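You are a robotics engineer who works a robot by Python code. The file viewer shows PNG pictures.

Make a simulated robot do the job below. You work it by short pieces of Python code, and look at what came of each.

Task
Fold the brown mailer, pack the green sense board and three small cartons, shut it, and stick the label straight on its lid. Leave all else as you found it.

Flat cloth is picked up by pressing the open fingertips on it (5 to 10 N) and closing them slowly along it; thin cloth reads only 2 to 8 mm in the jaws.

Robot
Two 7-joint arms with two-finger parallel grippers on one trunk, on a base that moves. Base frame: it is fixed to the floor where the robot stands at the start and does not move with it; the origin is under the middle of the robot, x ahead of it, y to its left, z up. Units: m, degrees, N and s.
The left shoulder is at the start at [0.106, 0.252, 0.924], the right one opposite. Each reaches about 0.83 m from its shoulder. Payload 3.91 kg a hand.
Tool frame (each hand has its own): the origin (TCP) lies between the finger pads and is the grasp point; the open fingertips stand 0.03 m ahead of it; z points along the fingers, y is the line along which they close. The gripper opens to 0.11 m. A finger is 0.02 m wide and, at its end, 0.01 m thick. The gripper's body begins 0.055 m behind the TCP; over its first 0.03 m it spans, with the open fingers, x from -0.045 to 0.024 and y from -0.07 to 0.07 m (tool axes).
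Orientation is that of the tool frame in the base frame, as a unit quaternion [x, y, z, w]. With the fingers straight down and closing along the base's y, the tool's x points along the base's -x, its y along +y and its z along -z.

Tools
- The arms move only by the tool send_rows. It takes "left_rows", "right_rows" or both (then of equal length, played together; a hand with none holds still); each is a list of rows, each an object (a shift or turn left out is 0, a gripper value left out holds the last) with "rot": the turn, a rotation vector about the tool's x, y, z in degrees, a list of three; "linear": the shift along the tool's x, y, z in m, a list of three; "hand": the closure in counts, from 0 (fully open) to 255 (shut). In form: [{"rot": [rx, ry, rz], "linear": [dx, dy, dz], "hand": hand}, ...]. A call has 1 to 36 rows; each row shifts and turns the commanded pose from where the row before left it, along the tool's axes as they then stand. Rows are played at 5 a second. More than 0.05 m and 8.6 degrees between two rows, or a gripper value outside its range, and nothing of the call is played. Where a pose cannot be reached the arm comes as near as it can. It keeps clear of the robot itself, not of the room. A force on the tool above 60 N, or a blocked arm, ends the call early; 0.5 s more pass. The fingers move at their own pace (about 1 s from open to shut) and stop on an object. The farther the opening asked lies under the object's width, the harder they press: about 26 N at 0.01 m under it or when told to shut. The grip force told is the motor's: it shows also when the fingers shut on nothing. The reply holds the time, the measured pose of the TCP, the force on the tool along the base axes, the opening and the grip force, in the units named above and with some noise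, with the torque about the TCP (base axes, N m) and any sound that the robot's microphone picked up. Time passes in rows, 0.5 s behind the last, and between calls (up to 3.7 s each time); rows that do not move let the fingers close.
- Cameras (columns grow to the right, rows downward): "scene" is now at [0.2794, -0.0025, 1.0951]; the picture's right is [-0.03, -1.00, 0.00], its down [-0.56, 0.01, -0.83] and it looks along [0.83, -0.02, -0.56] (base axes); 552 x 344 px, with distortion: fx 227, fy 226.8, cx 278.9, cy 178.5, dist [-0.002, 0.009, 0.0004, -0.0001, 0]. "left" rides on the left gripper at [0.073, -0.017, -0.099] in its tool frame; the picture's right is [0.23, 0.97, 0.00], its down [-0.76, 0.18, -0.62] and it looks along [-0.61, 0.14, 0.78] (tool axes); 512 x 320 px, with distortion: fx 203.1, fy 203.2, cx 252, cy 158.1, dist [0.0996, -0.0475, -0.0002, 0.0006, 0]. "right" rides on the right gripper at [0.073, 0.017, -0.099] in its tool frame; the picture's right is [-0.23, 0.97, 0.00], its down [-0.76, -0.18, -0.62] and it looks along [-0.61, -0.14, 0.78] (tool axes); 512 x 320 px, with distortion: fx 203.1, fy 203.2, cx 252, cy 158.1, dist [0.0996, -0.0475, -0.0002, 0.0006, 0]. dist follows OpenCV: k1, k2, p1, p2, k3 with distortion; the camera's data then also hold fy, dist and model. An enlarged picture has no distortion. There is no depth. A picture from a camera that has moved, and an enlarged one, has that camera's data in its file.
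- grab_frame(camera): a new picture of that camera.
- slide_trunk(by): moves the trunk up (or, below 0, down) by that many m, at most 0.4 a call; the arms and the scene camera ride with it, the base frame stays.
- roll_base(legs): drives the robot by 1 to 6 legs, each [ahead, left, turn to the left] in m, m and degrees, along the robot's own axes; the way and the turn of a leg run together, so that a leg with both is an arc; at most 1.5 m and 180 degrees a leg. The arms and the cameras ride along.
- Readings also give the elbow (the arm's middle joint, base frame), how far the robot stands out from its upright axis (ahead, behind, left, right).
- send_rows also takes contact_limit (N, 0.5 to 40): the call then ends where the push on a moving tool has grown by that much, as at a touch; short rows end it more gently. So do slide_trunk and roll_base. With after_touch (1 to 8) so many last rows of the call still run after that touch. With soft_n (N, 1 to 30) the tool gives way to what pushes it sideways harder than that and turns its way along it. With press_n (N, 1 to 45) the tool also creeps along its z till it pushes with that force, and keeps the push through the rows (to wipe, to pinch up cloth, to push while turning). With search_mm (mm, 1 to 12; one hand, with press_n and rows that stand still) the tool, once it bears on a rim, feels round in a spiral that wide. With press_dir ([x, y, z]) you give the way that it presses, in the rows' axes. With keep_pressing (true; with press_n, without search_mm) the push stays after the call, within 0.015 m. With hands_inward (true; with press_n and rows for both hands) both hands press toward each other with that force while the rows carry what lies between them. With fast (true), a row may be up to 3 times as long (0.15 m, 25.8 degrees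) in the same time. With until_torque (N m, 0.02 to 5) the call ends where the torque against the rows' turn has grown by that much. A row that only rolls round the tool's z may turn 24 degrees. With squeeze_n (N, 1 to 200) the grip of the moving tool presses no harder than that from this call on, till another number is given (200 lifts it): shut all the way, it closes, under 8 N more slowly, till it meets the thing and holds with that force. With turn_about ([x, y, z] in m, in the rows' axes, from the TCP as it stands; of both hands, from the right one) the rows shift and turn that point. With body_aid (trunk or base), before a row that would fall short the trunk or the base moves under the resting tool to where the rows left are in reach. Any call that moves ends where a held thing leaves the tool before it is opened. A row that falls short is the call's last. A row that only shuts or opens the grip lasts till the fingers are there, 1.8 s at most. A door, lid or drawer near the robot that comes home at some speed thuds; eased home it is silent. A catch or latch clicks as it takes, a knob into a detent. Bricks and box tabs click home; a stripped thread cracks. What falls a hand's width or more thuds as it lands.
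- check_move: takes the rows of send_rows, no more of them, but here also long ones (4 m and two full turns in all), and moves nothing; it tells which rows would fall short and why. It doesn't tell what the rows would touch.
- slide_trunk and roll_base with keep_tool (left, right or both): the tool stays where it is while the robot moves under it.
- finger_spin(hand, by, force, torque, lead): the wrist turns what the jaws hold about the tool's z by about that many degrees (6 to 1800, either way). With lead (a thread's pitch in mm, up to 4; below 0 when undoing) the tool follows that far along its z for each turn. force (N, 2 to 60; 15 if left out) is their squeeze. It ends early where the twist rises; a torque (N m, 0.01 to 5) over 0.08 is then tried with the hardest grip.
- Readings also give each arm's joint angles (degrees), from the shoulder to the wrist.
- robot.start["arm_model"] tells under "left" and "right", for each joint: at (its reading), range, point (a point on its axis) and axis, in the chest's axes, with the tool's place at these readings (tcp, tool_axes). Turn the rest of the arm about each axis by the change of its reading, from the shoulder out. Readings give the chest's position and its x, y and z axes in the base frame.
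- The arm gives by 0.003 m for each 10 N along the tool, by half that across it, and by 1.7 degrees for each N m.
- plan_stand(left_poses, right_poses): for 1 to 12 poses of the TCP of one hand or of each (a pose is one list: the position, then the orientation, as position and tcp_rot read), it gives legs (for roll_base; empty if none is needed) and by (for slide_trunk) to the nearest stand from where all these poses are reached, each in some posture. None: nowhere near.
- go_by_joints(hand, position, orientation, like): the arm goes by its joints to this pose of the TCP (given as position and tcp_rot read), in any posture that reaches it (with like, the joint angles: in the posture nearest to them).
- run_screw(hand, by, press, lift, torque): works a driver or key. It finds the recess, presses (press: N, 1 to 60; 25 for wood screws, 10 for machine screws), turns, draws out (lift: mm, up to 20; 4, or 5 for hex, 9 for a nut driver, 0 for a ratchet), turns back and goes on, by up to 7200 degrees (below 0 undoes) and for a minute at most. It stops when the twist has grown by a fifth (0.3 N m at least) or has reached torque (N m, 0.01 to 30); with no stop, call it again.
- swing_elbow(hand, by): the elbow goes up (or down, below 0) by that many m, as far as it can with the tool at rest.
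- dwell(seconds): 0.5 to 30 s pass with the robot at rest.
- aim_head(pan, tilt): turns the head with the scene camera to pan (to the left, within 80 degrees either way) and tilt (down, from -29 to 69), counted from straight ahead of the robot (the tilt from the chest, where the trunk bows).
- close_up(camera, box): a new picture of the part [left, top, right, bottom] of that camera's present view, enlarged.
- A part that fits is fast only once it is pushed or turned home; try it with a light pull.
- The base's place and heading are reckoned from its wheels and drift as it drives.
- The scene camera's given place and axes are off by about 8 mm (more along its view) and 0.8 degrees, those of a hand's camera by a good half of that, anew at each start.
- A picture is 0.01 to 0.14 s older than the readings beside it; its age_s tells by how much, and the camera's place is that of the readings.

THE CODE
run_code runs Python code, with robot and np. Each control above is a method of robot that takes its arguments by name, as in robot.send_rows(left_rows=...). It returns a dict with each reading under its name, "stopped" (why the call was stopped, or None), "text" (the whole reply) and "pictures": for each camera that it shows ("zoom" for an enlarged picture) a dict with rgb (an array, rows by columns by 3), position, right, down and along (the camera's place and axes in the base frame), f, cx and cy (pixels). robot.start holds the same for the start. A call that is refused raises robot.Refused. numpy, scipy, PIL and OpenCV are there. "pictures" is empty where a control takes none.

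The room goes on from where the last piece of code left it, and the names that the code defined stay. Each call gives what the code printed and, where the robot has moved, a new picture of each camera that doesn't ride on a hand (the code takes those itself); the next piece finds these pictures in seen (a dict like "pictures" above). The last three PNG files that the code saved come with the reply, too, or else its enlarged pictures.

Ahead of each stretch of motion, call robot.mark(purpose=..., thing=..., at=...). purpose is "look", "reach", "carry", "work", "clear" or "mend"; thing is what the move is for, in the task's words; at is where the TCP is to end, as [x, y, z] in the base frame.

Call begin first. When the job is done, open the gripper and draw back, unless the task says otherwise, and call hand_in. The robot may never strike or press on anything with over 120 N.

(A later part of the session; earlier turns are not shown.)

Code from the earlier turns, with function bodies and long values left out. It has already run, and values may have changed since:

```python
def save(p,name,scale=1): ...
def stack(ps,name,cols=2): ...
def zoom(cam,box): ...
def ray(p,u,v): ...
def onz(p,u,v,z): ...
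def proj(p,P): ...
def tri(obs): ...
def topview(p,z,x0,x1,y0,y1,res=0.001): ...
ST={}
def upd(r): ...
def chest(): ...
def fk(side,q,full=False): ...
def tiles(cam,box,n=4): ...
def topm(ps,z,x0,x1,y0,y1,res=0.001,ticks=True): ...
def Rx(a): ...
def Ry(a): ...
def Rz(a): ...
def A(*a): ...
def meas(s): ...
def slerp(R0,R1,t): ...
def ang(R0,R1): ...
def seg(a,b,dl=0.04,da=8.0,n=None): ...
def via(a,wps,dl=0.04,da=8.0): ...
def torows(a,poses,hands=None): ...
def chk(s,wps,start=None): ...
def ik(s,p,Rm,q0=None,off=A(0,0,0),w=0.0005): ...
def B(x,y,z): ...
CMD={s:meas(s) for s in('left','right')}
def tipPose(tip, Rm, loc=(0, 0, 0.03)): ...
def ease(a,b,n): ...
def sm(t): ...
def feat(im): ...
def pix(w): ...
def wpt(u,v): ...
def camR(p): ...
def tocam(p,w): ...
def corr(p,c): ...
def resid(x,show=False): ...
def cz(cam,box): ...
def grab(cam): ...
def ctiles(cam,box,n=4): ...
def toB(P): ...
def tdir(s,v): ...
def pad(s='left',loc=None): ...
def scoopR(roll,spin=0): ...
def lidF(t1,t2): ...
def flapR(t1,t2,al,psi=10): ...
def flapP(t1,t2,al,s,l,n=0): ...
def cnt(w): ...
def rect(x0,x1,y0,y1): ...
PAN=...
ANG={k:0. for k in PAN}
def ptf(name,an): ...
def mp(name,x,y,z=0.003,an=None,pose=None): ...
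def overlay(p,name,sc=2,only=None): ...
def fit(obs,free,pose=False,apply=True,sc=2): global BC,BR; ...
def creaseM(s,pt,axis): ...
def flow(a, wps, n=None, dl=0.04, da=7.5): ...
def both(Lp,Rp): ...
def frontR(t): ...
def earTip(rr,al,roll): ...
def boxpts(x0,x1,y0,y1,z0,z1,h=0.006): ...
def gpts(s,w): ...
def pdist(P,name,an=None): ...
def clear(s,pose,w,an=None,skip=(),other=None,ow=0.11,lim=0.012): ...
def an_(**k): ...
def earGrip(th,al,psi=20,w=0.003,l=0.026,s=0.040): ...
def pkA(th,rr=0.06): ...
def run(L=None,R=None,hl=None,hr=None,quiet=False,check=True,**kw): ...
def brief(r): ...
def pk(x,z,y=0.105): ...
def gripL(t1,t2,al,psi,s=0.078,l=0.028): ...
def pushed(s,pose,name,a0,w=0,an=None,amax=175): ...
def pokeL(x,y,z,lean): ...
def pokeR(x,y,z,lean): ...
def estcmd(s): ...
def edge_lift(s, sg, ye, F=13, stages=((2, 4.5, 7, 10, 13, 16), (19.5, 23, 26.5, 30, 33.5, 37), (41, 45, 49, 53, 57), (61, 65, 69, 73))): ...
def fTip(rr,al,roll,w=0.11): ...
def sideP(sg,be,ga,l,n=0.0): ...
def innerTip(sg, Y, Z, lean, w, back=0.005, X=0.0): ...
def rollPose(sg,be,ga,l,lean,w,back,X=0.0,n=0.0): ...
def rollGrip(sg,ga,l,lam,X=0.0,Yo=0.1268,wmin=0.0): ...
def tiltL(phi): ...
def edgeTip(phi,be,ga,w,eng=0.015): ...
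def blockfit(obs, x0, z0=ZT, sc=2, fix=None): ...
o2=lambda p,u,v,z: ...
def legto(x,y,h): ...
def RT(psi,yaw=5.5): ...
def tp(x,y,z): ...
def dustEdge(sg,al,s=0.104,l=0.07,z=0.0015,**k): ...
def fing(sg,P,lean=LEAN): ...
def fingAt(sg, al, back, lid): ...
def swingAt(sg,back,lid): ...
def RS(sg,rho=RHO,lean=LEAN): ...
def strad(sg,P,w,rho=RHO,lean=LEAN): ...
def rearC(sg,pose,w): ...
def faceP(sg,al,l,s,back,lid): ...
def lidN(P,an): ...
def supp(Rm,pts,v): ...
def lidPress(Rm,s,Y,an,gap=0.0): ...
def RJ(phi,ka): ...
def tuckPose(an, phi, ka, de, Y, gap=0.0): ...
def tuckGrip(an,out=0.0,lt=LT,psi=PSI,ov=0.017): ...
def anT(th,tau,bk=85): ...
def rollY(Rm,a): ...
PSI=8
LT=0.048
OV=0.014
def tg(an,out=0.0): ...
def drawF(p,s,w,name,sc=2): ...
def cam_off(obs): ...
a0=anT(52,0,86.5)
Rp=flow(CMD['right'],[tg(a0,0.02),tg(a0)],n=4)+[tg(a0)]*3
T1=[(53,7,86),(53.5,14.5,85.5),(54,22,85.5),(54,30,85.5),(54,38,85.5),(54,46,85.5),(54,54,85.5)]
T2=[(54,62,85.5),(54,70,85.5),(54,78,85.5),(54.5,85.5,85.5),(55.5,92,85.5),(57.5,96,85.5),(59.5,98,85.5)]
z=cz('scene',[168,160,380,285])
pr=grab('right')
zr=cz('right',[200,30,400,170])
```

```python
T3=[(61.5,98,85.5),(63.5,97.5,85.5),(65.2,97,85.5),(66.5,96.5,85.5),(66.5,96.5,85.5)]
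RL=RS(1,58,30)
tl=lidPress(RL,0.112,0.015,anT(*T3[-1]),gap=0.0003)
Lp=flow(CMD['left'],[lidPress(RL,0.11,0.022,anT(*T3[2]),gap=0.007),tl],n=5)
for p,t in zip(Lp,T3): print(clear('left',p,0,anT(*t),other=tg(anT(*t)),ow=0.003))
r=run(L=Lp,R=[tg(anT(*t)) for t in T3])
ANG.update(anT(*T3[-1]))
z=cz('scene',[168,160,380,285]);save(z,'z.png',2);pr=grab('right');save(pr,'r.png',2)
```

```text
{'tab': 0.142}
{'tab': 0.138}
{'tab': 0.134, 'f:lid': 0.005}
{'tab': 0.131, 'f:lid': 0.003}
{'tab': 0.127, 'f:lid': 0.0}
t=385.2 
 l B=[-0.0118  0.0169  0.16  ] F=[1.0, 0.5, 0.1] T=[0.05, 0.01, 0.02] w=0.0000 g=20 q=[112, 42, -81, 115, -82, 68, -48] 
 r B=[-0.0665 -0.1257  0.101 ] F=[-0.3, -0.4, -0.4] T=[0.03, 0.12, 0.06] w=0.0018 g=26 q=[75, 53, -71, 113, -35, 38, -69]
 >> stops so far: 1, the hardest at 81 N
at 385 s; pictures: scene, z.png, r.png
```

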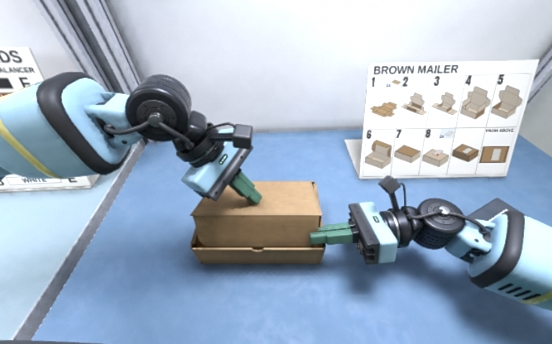

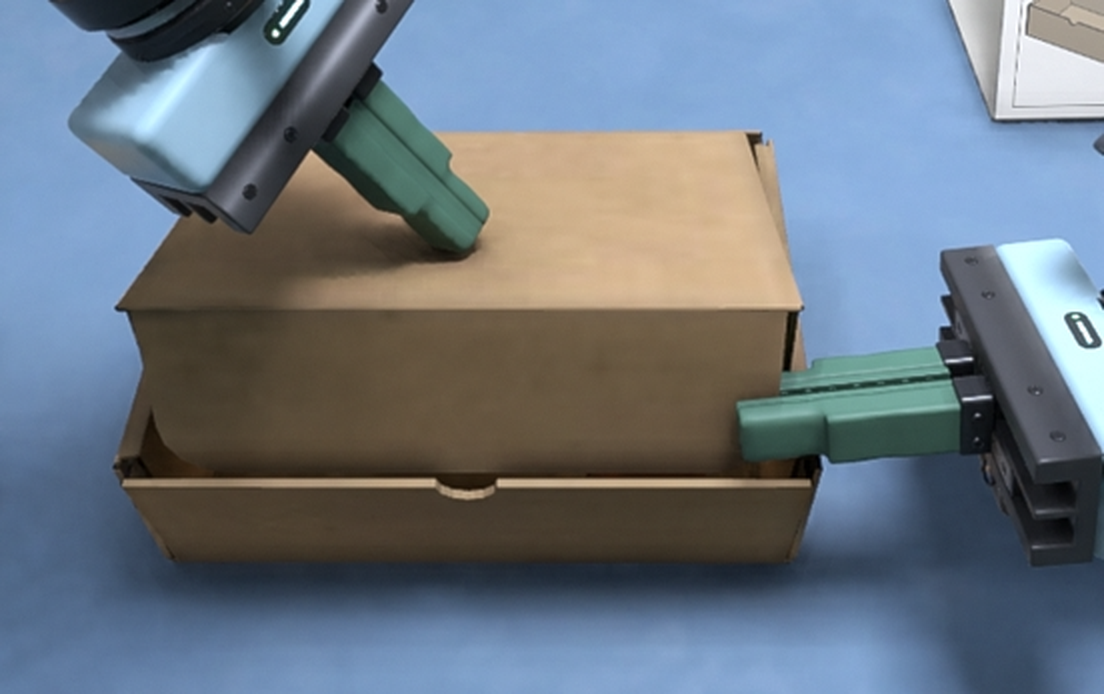

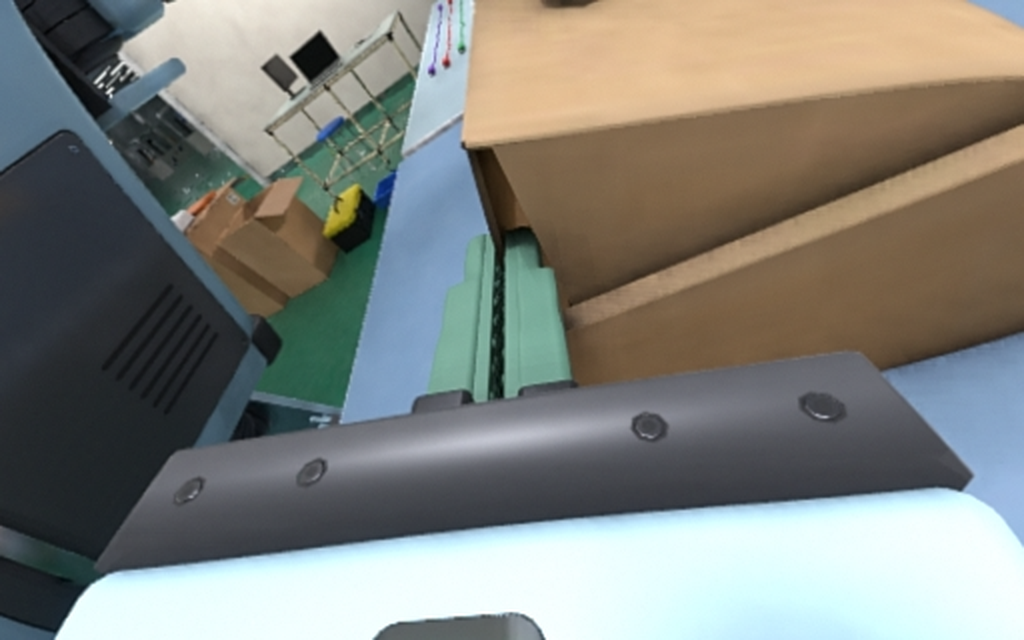

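```python
print(LT,PSI,OV)
ps=grab('scene');pl=grab('left');pr=grab('right')
save(ps,'s.png',2);save(pl,'l.png',2);save(pr,'r.png',2)
print({k:v for k,v in ST.items() if 'force' in k or 'open' in k})
```

```text
0.048 8 0.014
{'left_force': [1.0, 0.5, 0.1], 'left_grip_force': 20.4, 'right_force': [-0.3, -0.4, -0.4], 'right_grip_force': 26.1, 'left_mean force': [1.61, -0.09, 2.08], 'right_mean force': [-0.44, 0.56, 0.08]}
at 385 s; pictures: s.png, l.png, r.png
```

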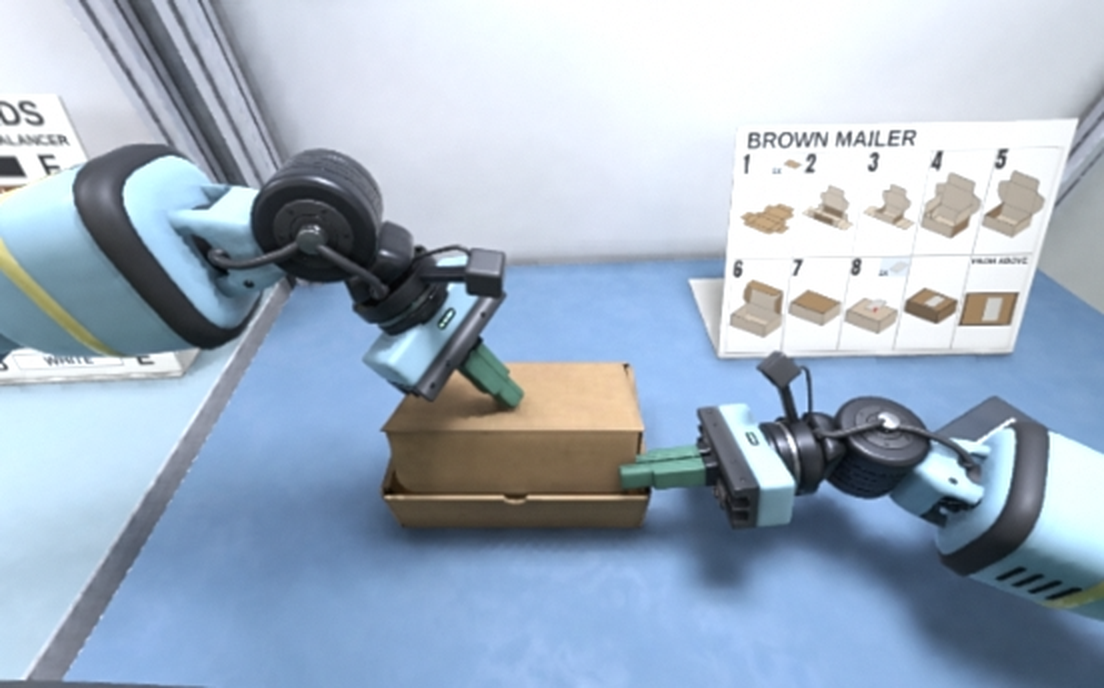

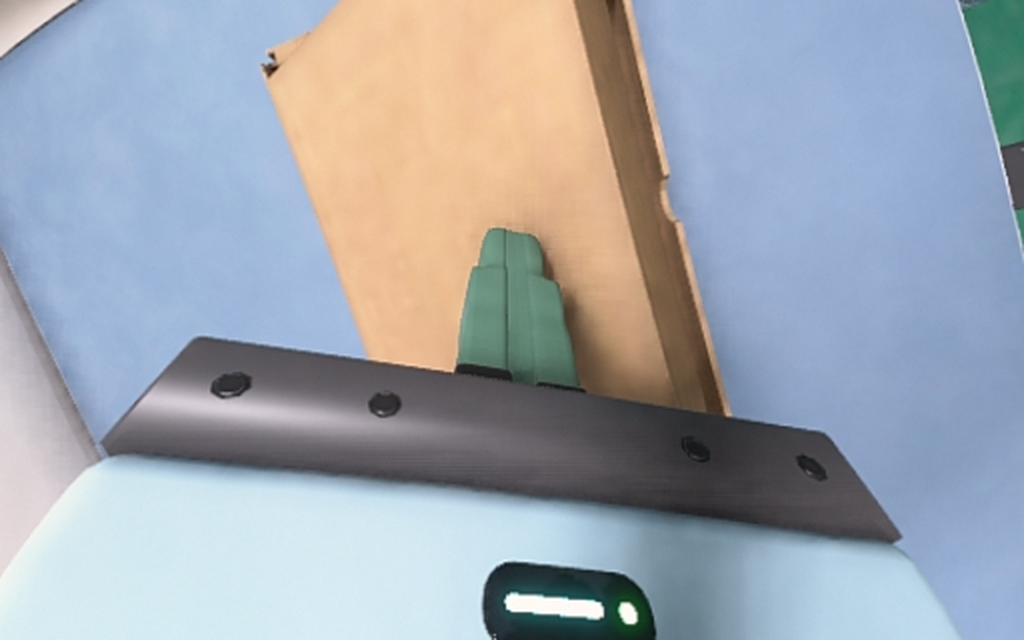

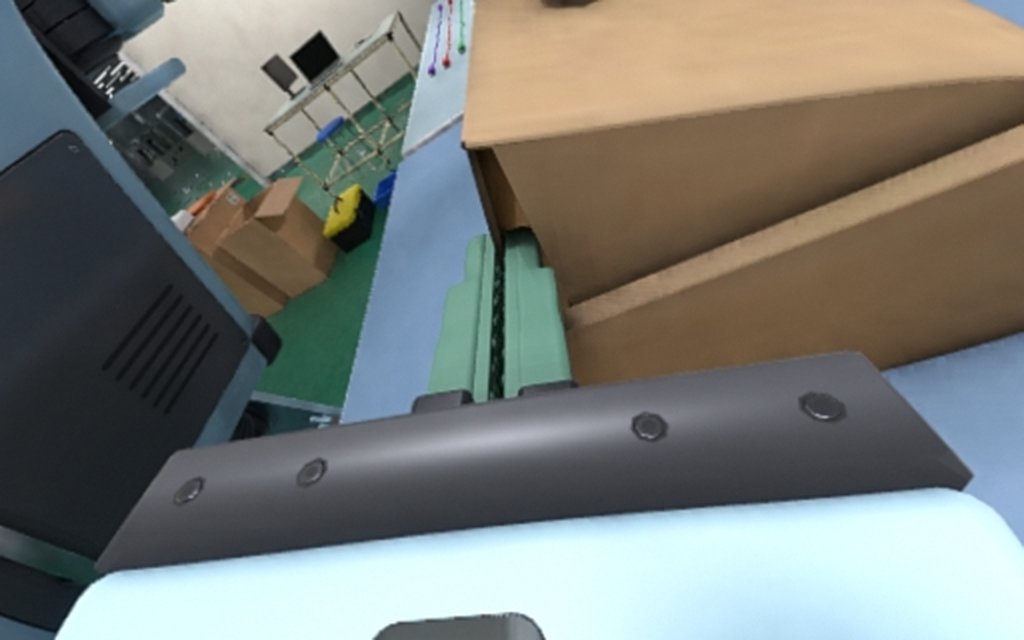

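```python
z1=cz('scene',[180,205,340,275]);save(z1,'z1.png',2)
z2=cz('scene',[415,122,515,180]);save(z2,'z2.png',2)
```

```text
at 385 s; pictures: z1.png, z2.png
```

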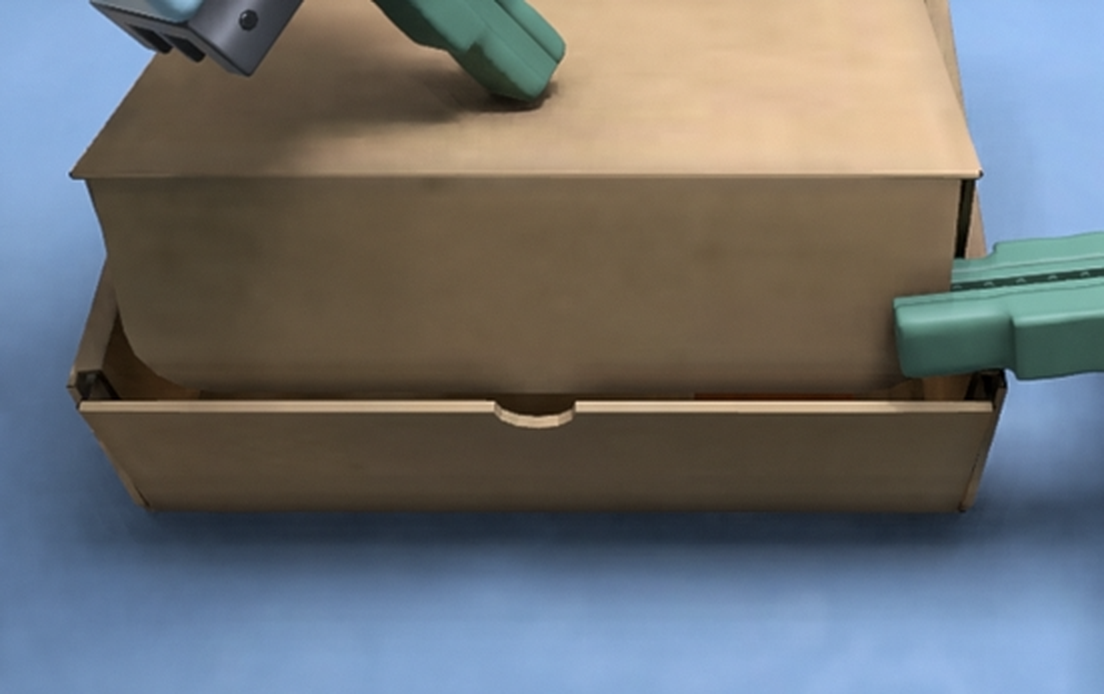

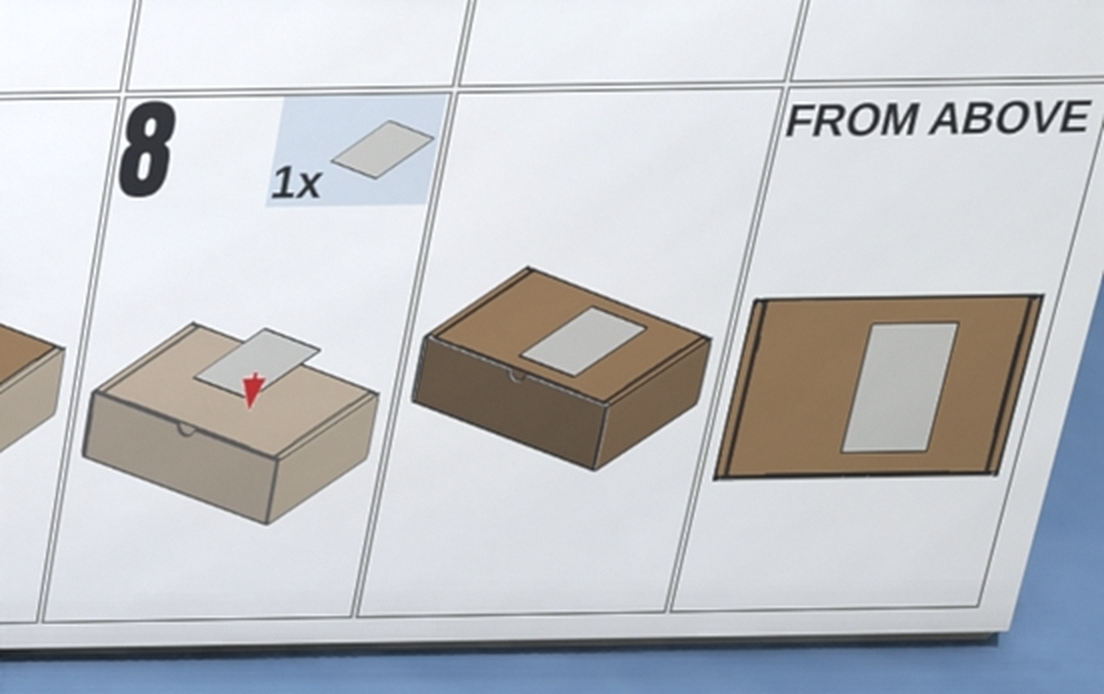

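```python
an=anT(66.5,96.5,85.5)
P0,R0=CMD['right']
f=R0[:,1]*(-1 if R0[0,1]>0 else 1)   # toward robot
print(f, toB(P0))
p1=(P0+f*0.0025,R0);p2=(P0+f*0.005,R0)
p3=(P0+f*0.005-R0[:,2]*0.012,R0);p4=(P0+f*0.005-R0[:,2]*0.030,R0);p5=(P0+f*0.005-R0[:,2]*0.05,R0)
print(toB(p5[0]))
robot.mark(purpose='clear',thing='tuck flap of the brown mailer',at=[float(v) for v in p5[0]])
r=run(R=[p1,p2,p2,p3,p4,p5],hr=[cnt(0.011)]*6)
ps=grab('scene');pr=grab('right')
z1=cz('scene',[180,170,340,275]);save(z1,'z1.png',2);save(pr,'r.png',2)
```

```text
[-0.9552 -0.0456  0.2924] [-0.0659 -0.1262  0.1003]
[-0.0687 -0.1757  0.1084]
t=386.8 
 l B=[-0.0119  0.0167  0.1598] F=[0.1, -0.3, 1.6] T=[0.0, 0.01, 0.02] w=0.0000 g=20 q=[112, 42, -81, 115, -82, 68, -48] 
 r B=[-0.0676 -0.1753  0.1084] F=[-0.1, -0.4, 0.5] T=[-0.02, -0.02, 0.01] w=0.0112 g=0 q=[72, 59, -66, 114, -31, 44, -73]
 >> stops so far: 1, the hardest at 81 N
at 387 s; pictures: scene, z1.png, r.png
```

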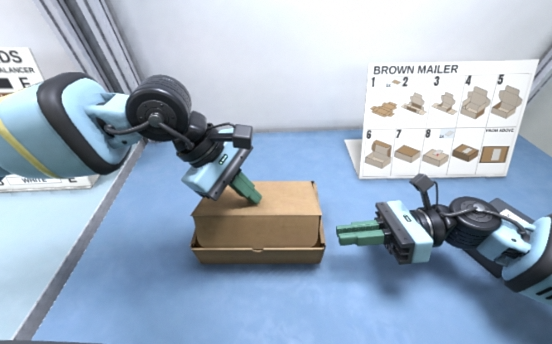

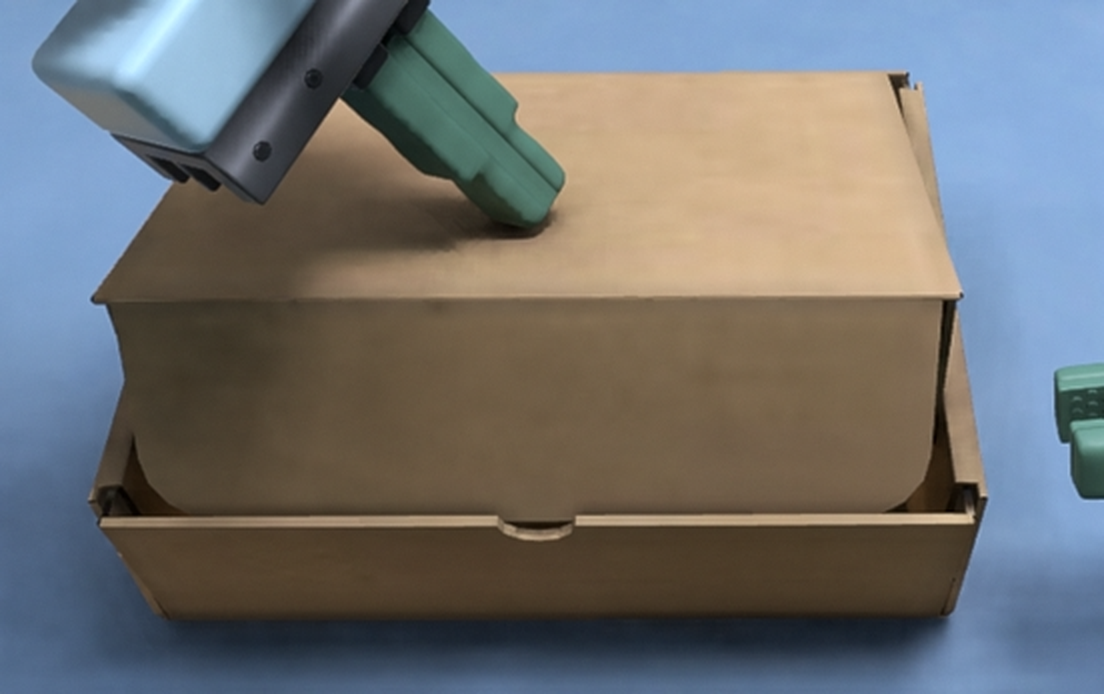

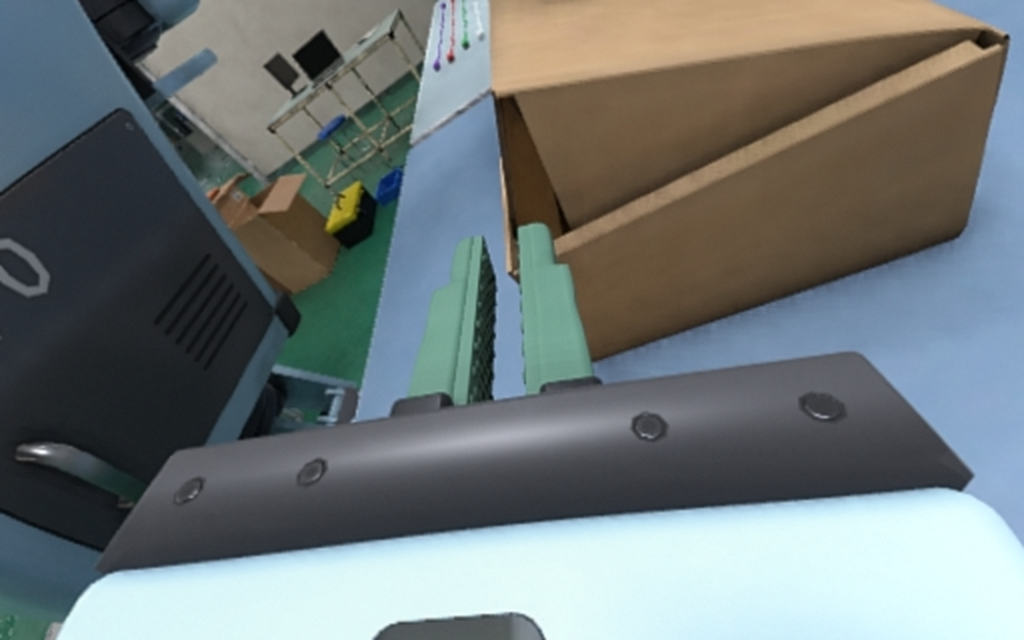

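```python
print(toB(lidPress(RL,0.112,0.015,anT(66.5,96.5,85.5))[0]))
path=[lidPress(RL,0.112+0.004*(th-66.5)/23.5,0.015,anT(th,92,85.5+(th-66.5)/23.5*3.5)) for th in [69,72,75,78,81,84,86.5,88.5,90]]
for p in path: print(toB(p[0]))
robot.mark(purpose='work',thing='lid of the brown mailer',at=[float(v) for v in path[-1][0]])
r=run(L=path,contact_limit=14)
print(r['text'][-400:])
z1=cz('scene',[180,170,340,275]);save(z1,'z1.png',2);pr=grab('right');save(pr,'r.png',2)
```

```text
[-0.0132  0.0188  0.1597]
[-0.016   0.0188  0.1555]
[-0.0192  0.0188  0.1501]
[-0.0221  0.0188  0.1447]
[-0.0247  0.0188  0.1391]
[-0.0271  0.0188  0.1333]
[-0.0291  0.0188  0.1275]
[-0.0306  0.0188  0.1225]
[-0.0316  0.0188  0.1185]
[-0.0322  0.0188  0.1155]
t=389.2 
 l B=[-0.0294  0.0177  0.116 ] F=[2.0, 2.1, 2.7] T=[-0.01, -0.08, -0.04] w=0.0000 g=19 q=[109, 44, -85, 119, -88, 63, -46] 
 r B=[-0.0676 -0.175   0.1084] F=[0.3, -0.3, 1.3] T=[-0.01, 0.0, 0.01] w=0.0112 g=0 q=[72, 60, -66, 114, -31, 44, -72]
 >> stops so far: 1, the hardest at 81 N
0.2775, 1.0122]
left joints allow a turn about the tool's z of: [120.0, -220.0]
trunk travel left (down, up): [-0.404, 0.11]
robot x, y, heading: [0.2775, 0.2498, -0.2]
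stands out: [0.496, 0.29, 0.526, 0.6]
chest position: [0.3239, 0.2485, 1.1491]
chest axes: [[0.8952, -0.0003, -0.4457], [0.0003, 1.0, -0.0001], [0.4457, 0.0, 0.8952]]
head pan, tilt: [3.0, 45.0]
stops so far: 1, the hardest at 81 N
at 389 s; pictures: scene, z1.png, r.png
```

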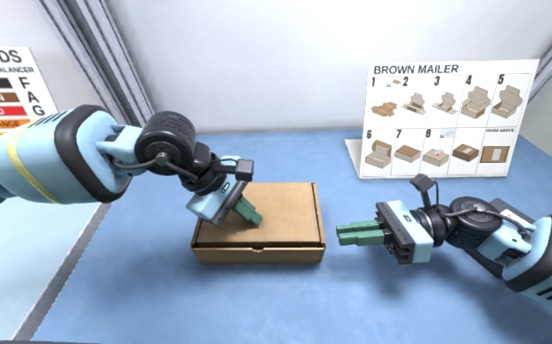

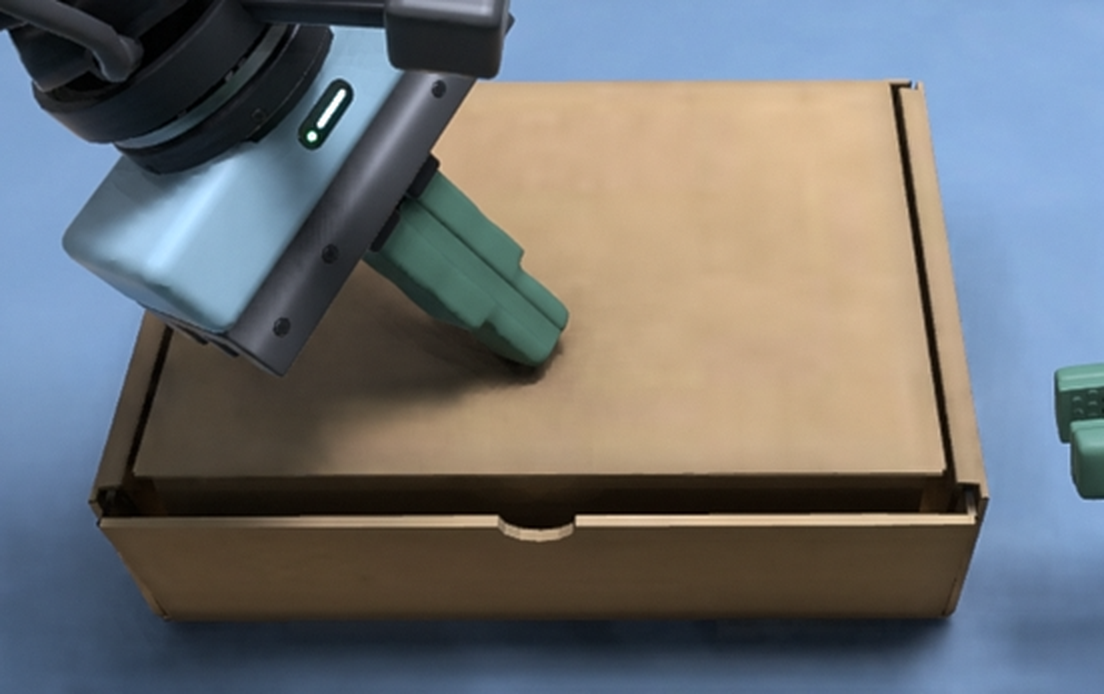

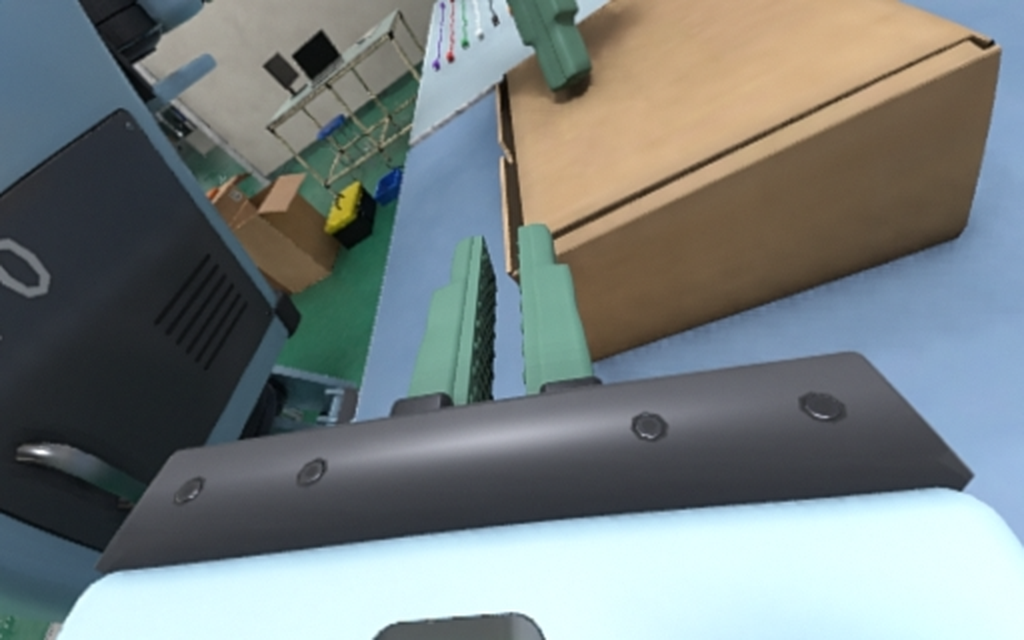

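```python
P0,R0=CMD['left']
path=[(P0+A(0,0,-0.002*k),R0) for k in range(1,5)]
robot.mark(purpose='work',thing='lid of the brown mailer',at=[float(v) for v in path[-1][0]])
r=run(L=path,contact_limit=9)
z1=cz('scene',[180,170,340,275]);save(z1,'z1.png',2);pr=grab('right');save(pr,'r.png',2);pl=grab('left');save(pl,'l.png',2)
```

```text
t=390.5 
 l B=[-0.0305  0.0182  0.1092] F=[1.2, 0.3, 7.1] T=[-0.01, 0.0, 0.0] w=0.0000 g=20 q=[108, 44, -85, 119, -88, 63, -46] 
 r B=[-0.0678 -0.1753  0.1085] F=[-0.4, -0.7, 0.1] T=[0.0, 0.0, -0.03] w=0.0112 g=0 q=[72, 59, -66, 114, -31, 44, -72]
 >> stops so far: 1, the hardest at 81 N
at 390 s; pictures: scene, z1.png, r.png, l.png
```

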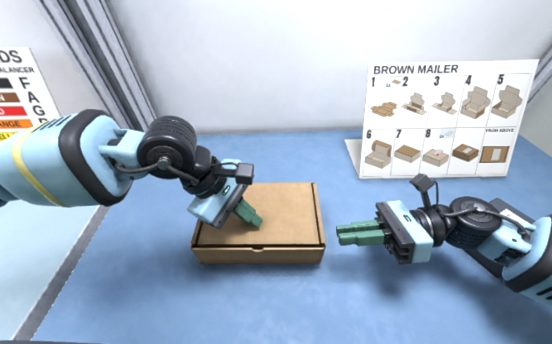

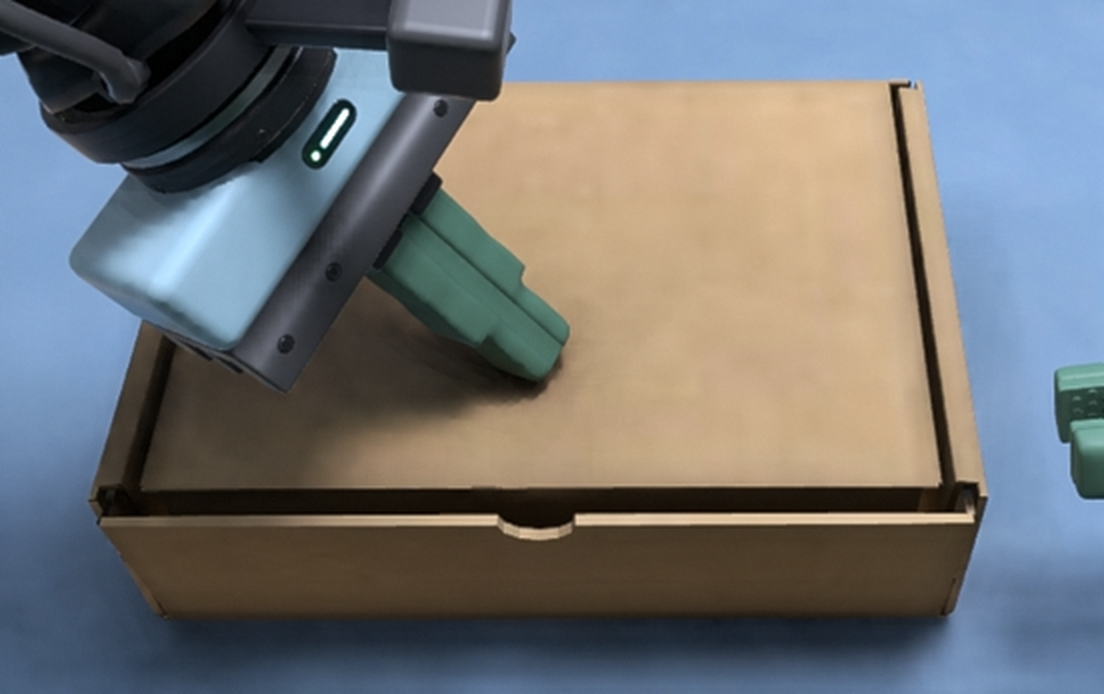

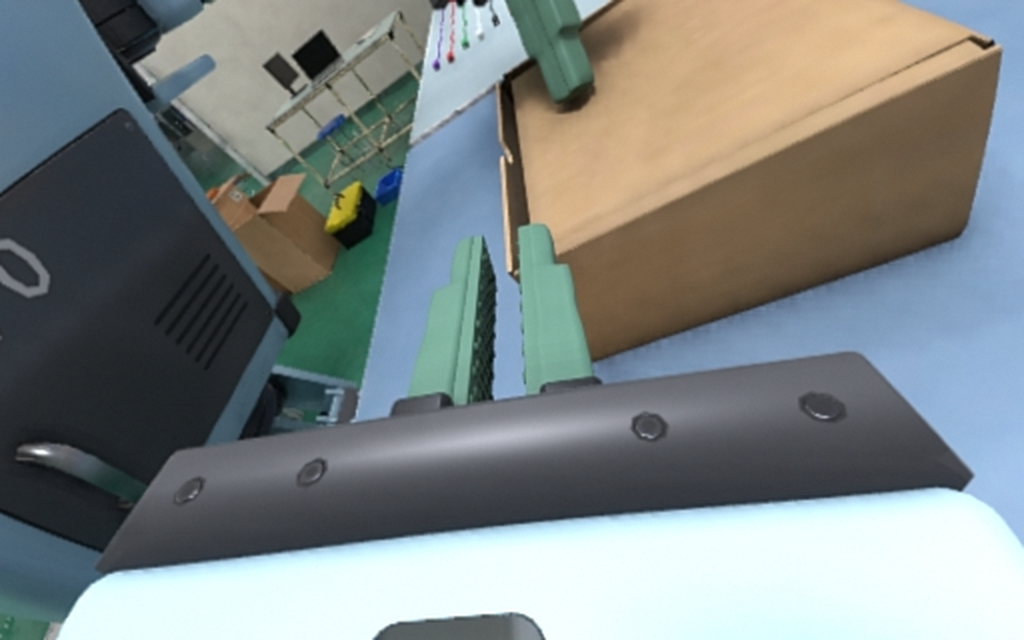

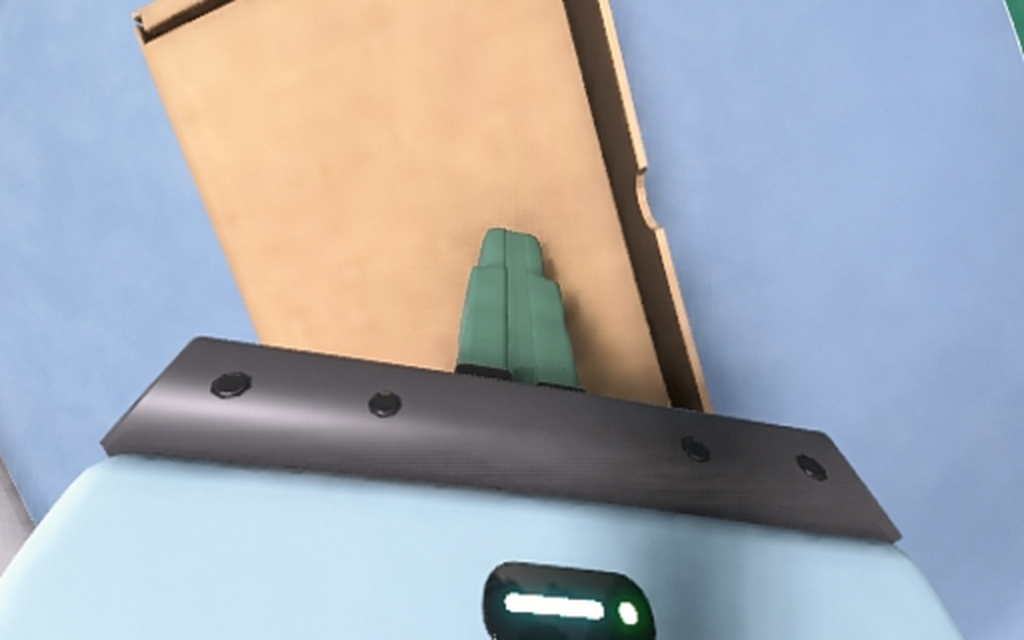

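```python
P0,R0=CMD['left']
path=[(P0+A(0,0,z),R0) for z in (0.004,0.009,0.015,0.022,0.028)]
robot.mark(purpose='clear',thing='lid of the brown mailer',at=[float(v) for v in path[-1][0]])
r=run(L=path)
z1=cz('scene',[180,170,340,275]);save(z1,'z1.png',2);pr=grab('right');save(pr,'r.png',2);pl=grab('left');save(pl,'l.png',2)
```

```text
t=392.0 
 l B=[-0.0313  0.0178  0.1352] F=[-0.3, 0.4, -0.7] T=[-0.01, 0.0, -0.01] w=0.0000 g=20 q=[110, 44, -83, 119, -86, 65, -45] 
 r B=[-0.0671 -0.1752  0.1101] F=[0.2, -0.1, 0.1] T=[0.02, 0.01, 0.05] w=0.0112 g=0 q=[72, 59, -66, 114, -31, 44, -72]
 >> stops so far: 1, the hardest at 81 N
at 392 s; pictures: scene, z1.png, r.png, l.png
```

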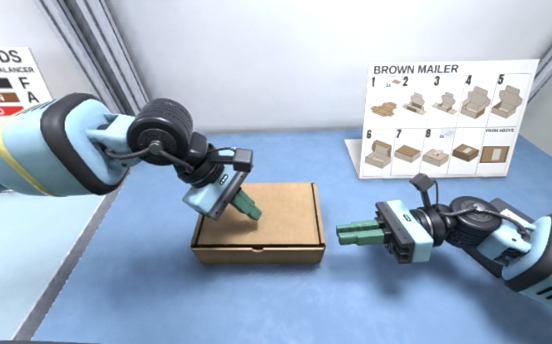

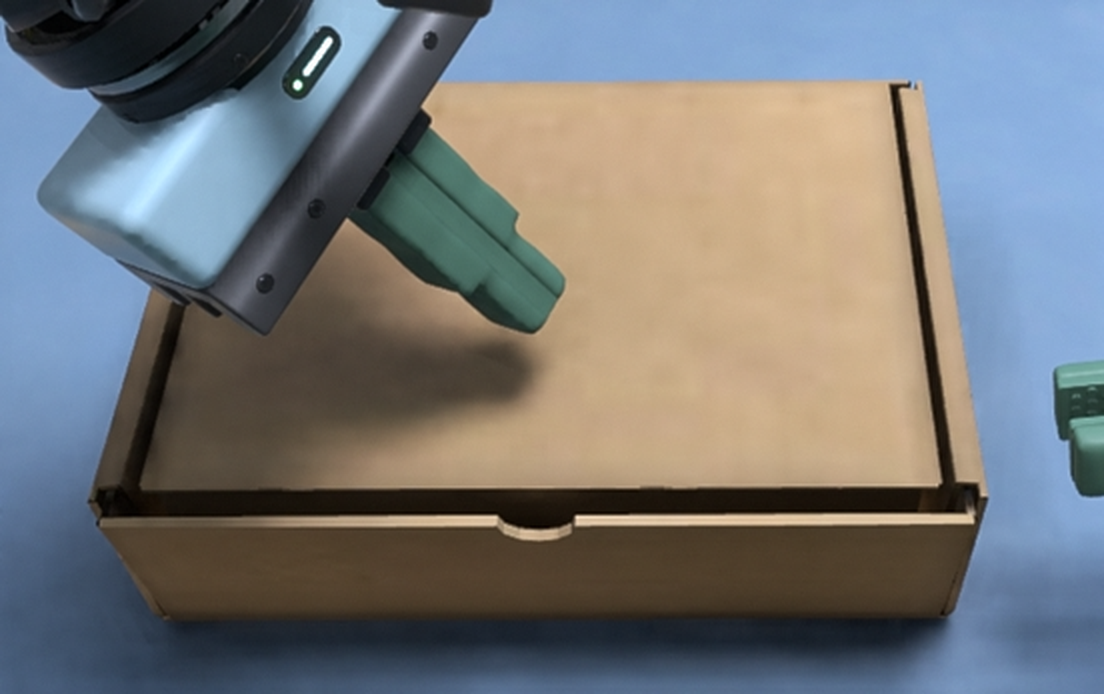

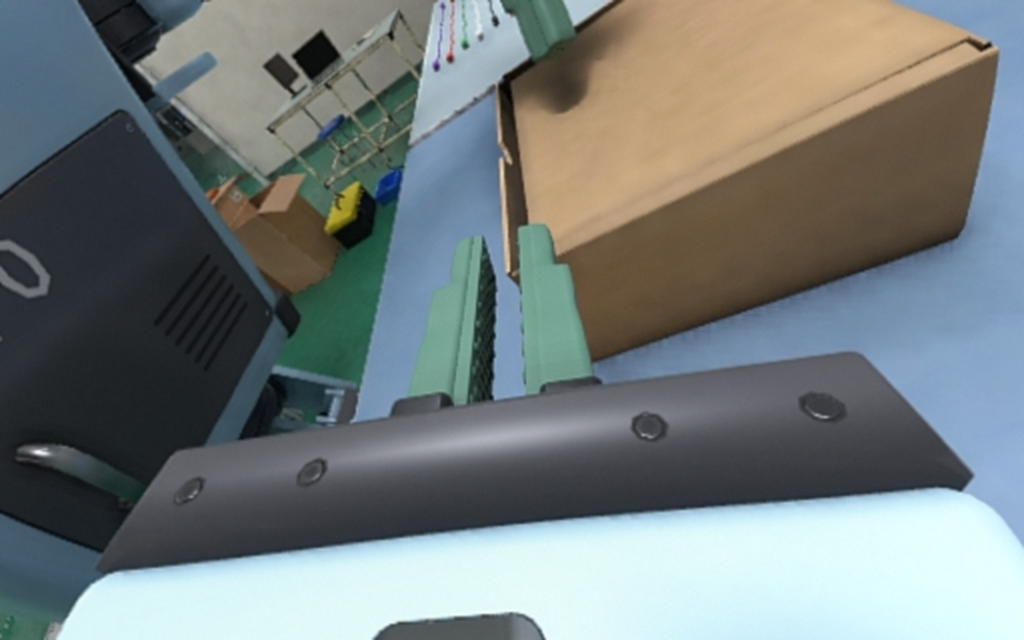

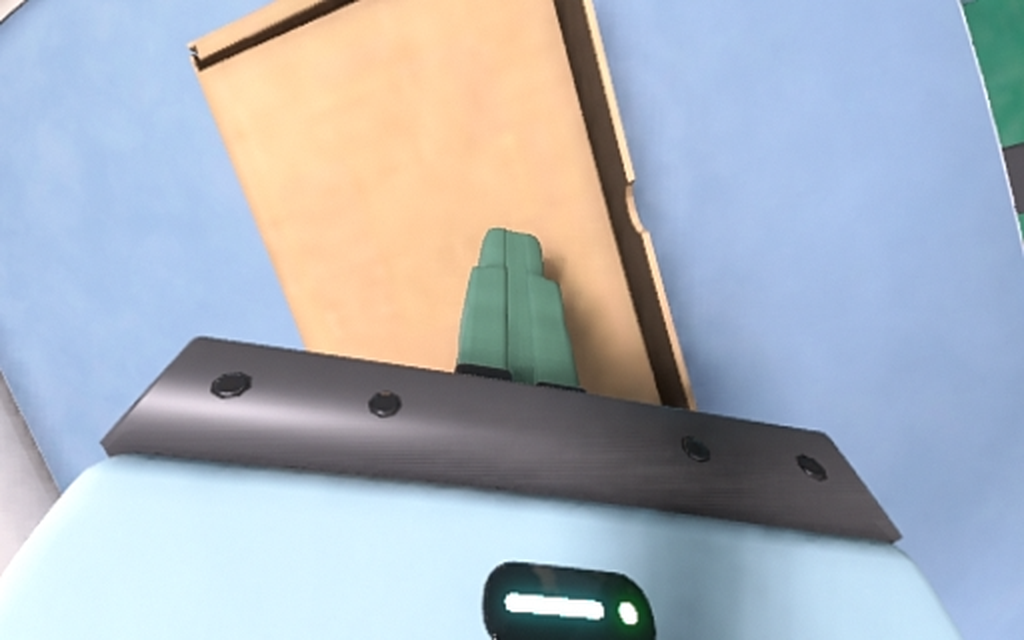

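```python
for k,v in PAN.items(): print(k, v[0] if not hasattr(v[0],'shape') else np.round(v[0],4), np.round(np.array(v[4]),4).tolist()[:12])
zs=cz('scene',[180,170,340,275]);zr=cz('right',[235,0,512,173]);zl=cz('left',[80,0,380,188])
ANG.update(back=87,lid=96,tuck=80)
overlay(zs,'z1.png',only=['lid','front','outR','outL','back']);overlay(zr,'r.png',only=['lid','front','outR','back']);overlay(zl,'l.png',only=['lid','front','outR','back'])
```

```text
base None [[-0.0795, -0.125], [0.0795, -0.125], [0.0795, 0.125], [-0.0795, 0.125]]
back base [[0.0795, -0.1225], [0.16, -0.1225], [0.16, 0.1225], [0.0795, 0.1225]]
front base [[-0.0795, -0.1225], [-0.158, -0.1225], [-0.158, 0.1225], [-0.0795, 0.1225]]
lid back [[0.16, -0.1147], [0.3115, -0.1147], [0.3115, 0.1147], [0.16, 0.1147]]
tuck lid [[0.3115, -0.1105], [0.366, -0.1105], [0.381, -0.104], [0.388, -0.089], [0.388, 0.089], [0.381, 0.104], [0.366, 0.1105], [0.3115, 0.1105]]
dustL lid [[0.162, 0.114], [0.168, 0.135], [0.19, 0.161], [0.226, 0.184], [0.28, 0.184], [0.305, 0.1147]]
ebL back [[0.0815, 0.1225], [0.0815, 0.193], [0.0845, 0.1965], [0.1403, 0.197], [0.152, 0.172], [0.1555, 0.1225]]
efL front [[-0.0815, 0.1225], [-0.0815, 0.193], [-0.0845, 0.1965], [-0.1403, 0.197], [-0.152, 0.172], [-0.1555, 0.1225]]
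outL base [[-0.0787, 0.125], [0.0787, 0.125], [0.0787, 0.205], [-0.0787, 0.205]]
topL outL [[-0.075, 0.205], [0.075, 0.205], [0.075, 0.2125], [-0.075, 0.2125]]
inL topL [[-0.075, 0.2125], [0.075, 0.2125], [0.0733, 0.288], [-0.0733, 0.288]]
dustR lid [[0.162, -0.114], [0.168, -0.135], [0.19, -0.161], [0.226, -0.184], [0.28, -0.184], [0.305, -0.1147]]
ebR back [[0.0815, -0.1225], [0.0815, -0.193], [0.0845, -0.1965], [0.1403, -0.197], [0.152, -0.172], [0.1555, -0.1225]]
efR front [[-0.0815, -0.1225], [-0.0815, -0.193], [-0.0845, -0.1965], [-0.1403, -0.197], [-0.152, -0.172], [-0.1555, -0.1225]]
outR base [[-0.0787, -0.125], [0.0787, -0.125], [0.0787, -0.205], [-0.0787, -0.205]]
topR outR [[-0.075, -0.205], [0.075, -0.205], [0.075, -0.2125], [-0.075, -0.2125]]
inR topR [[-0.075, -0.2125], [0.075, -0.2125], [0.0733, -0.288], [-0.0733, -0.288]]
at 392 s; pictures: z1.png, r.png, l.png
```

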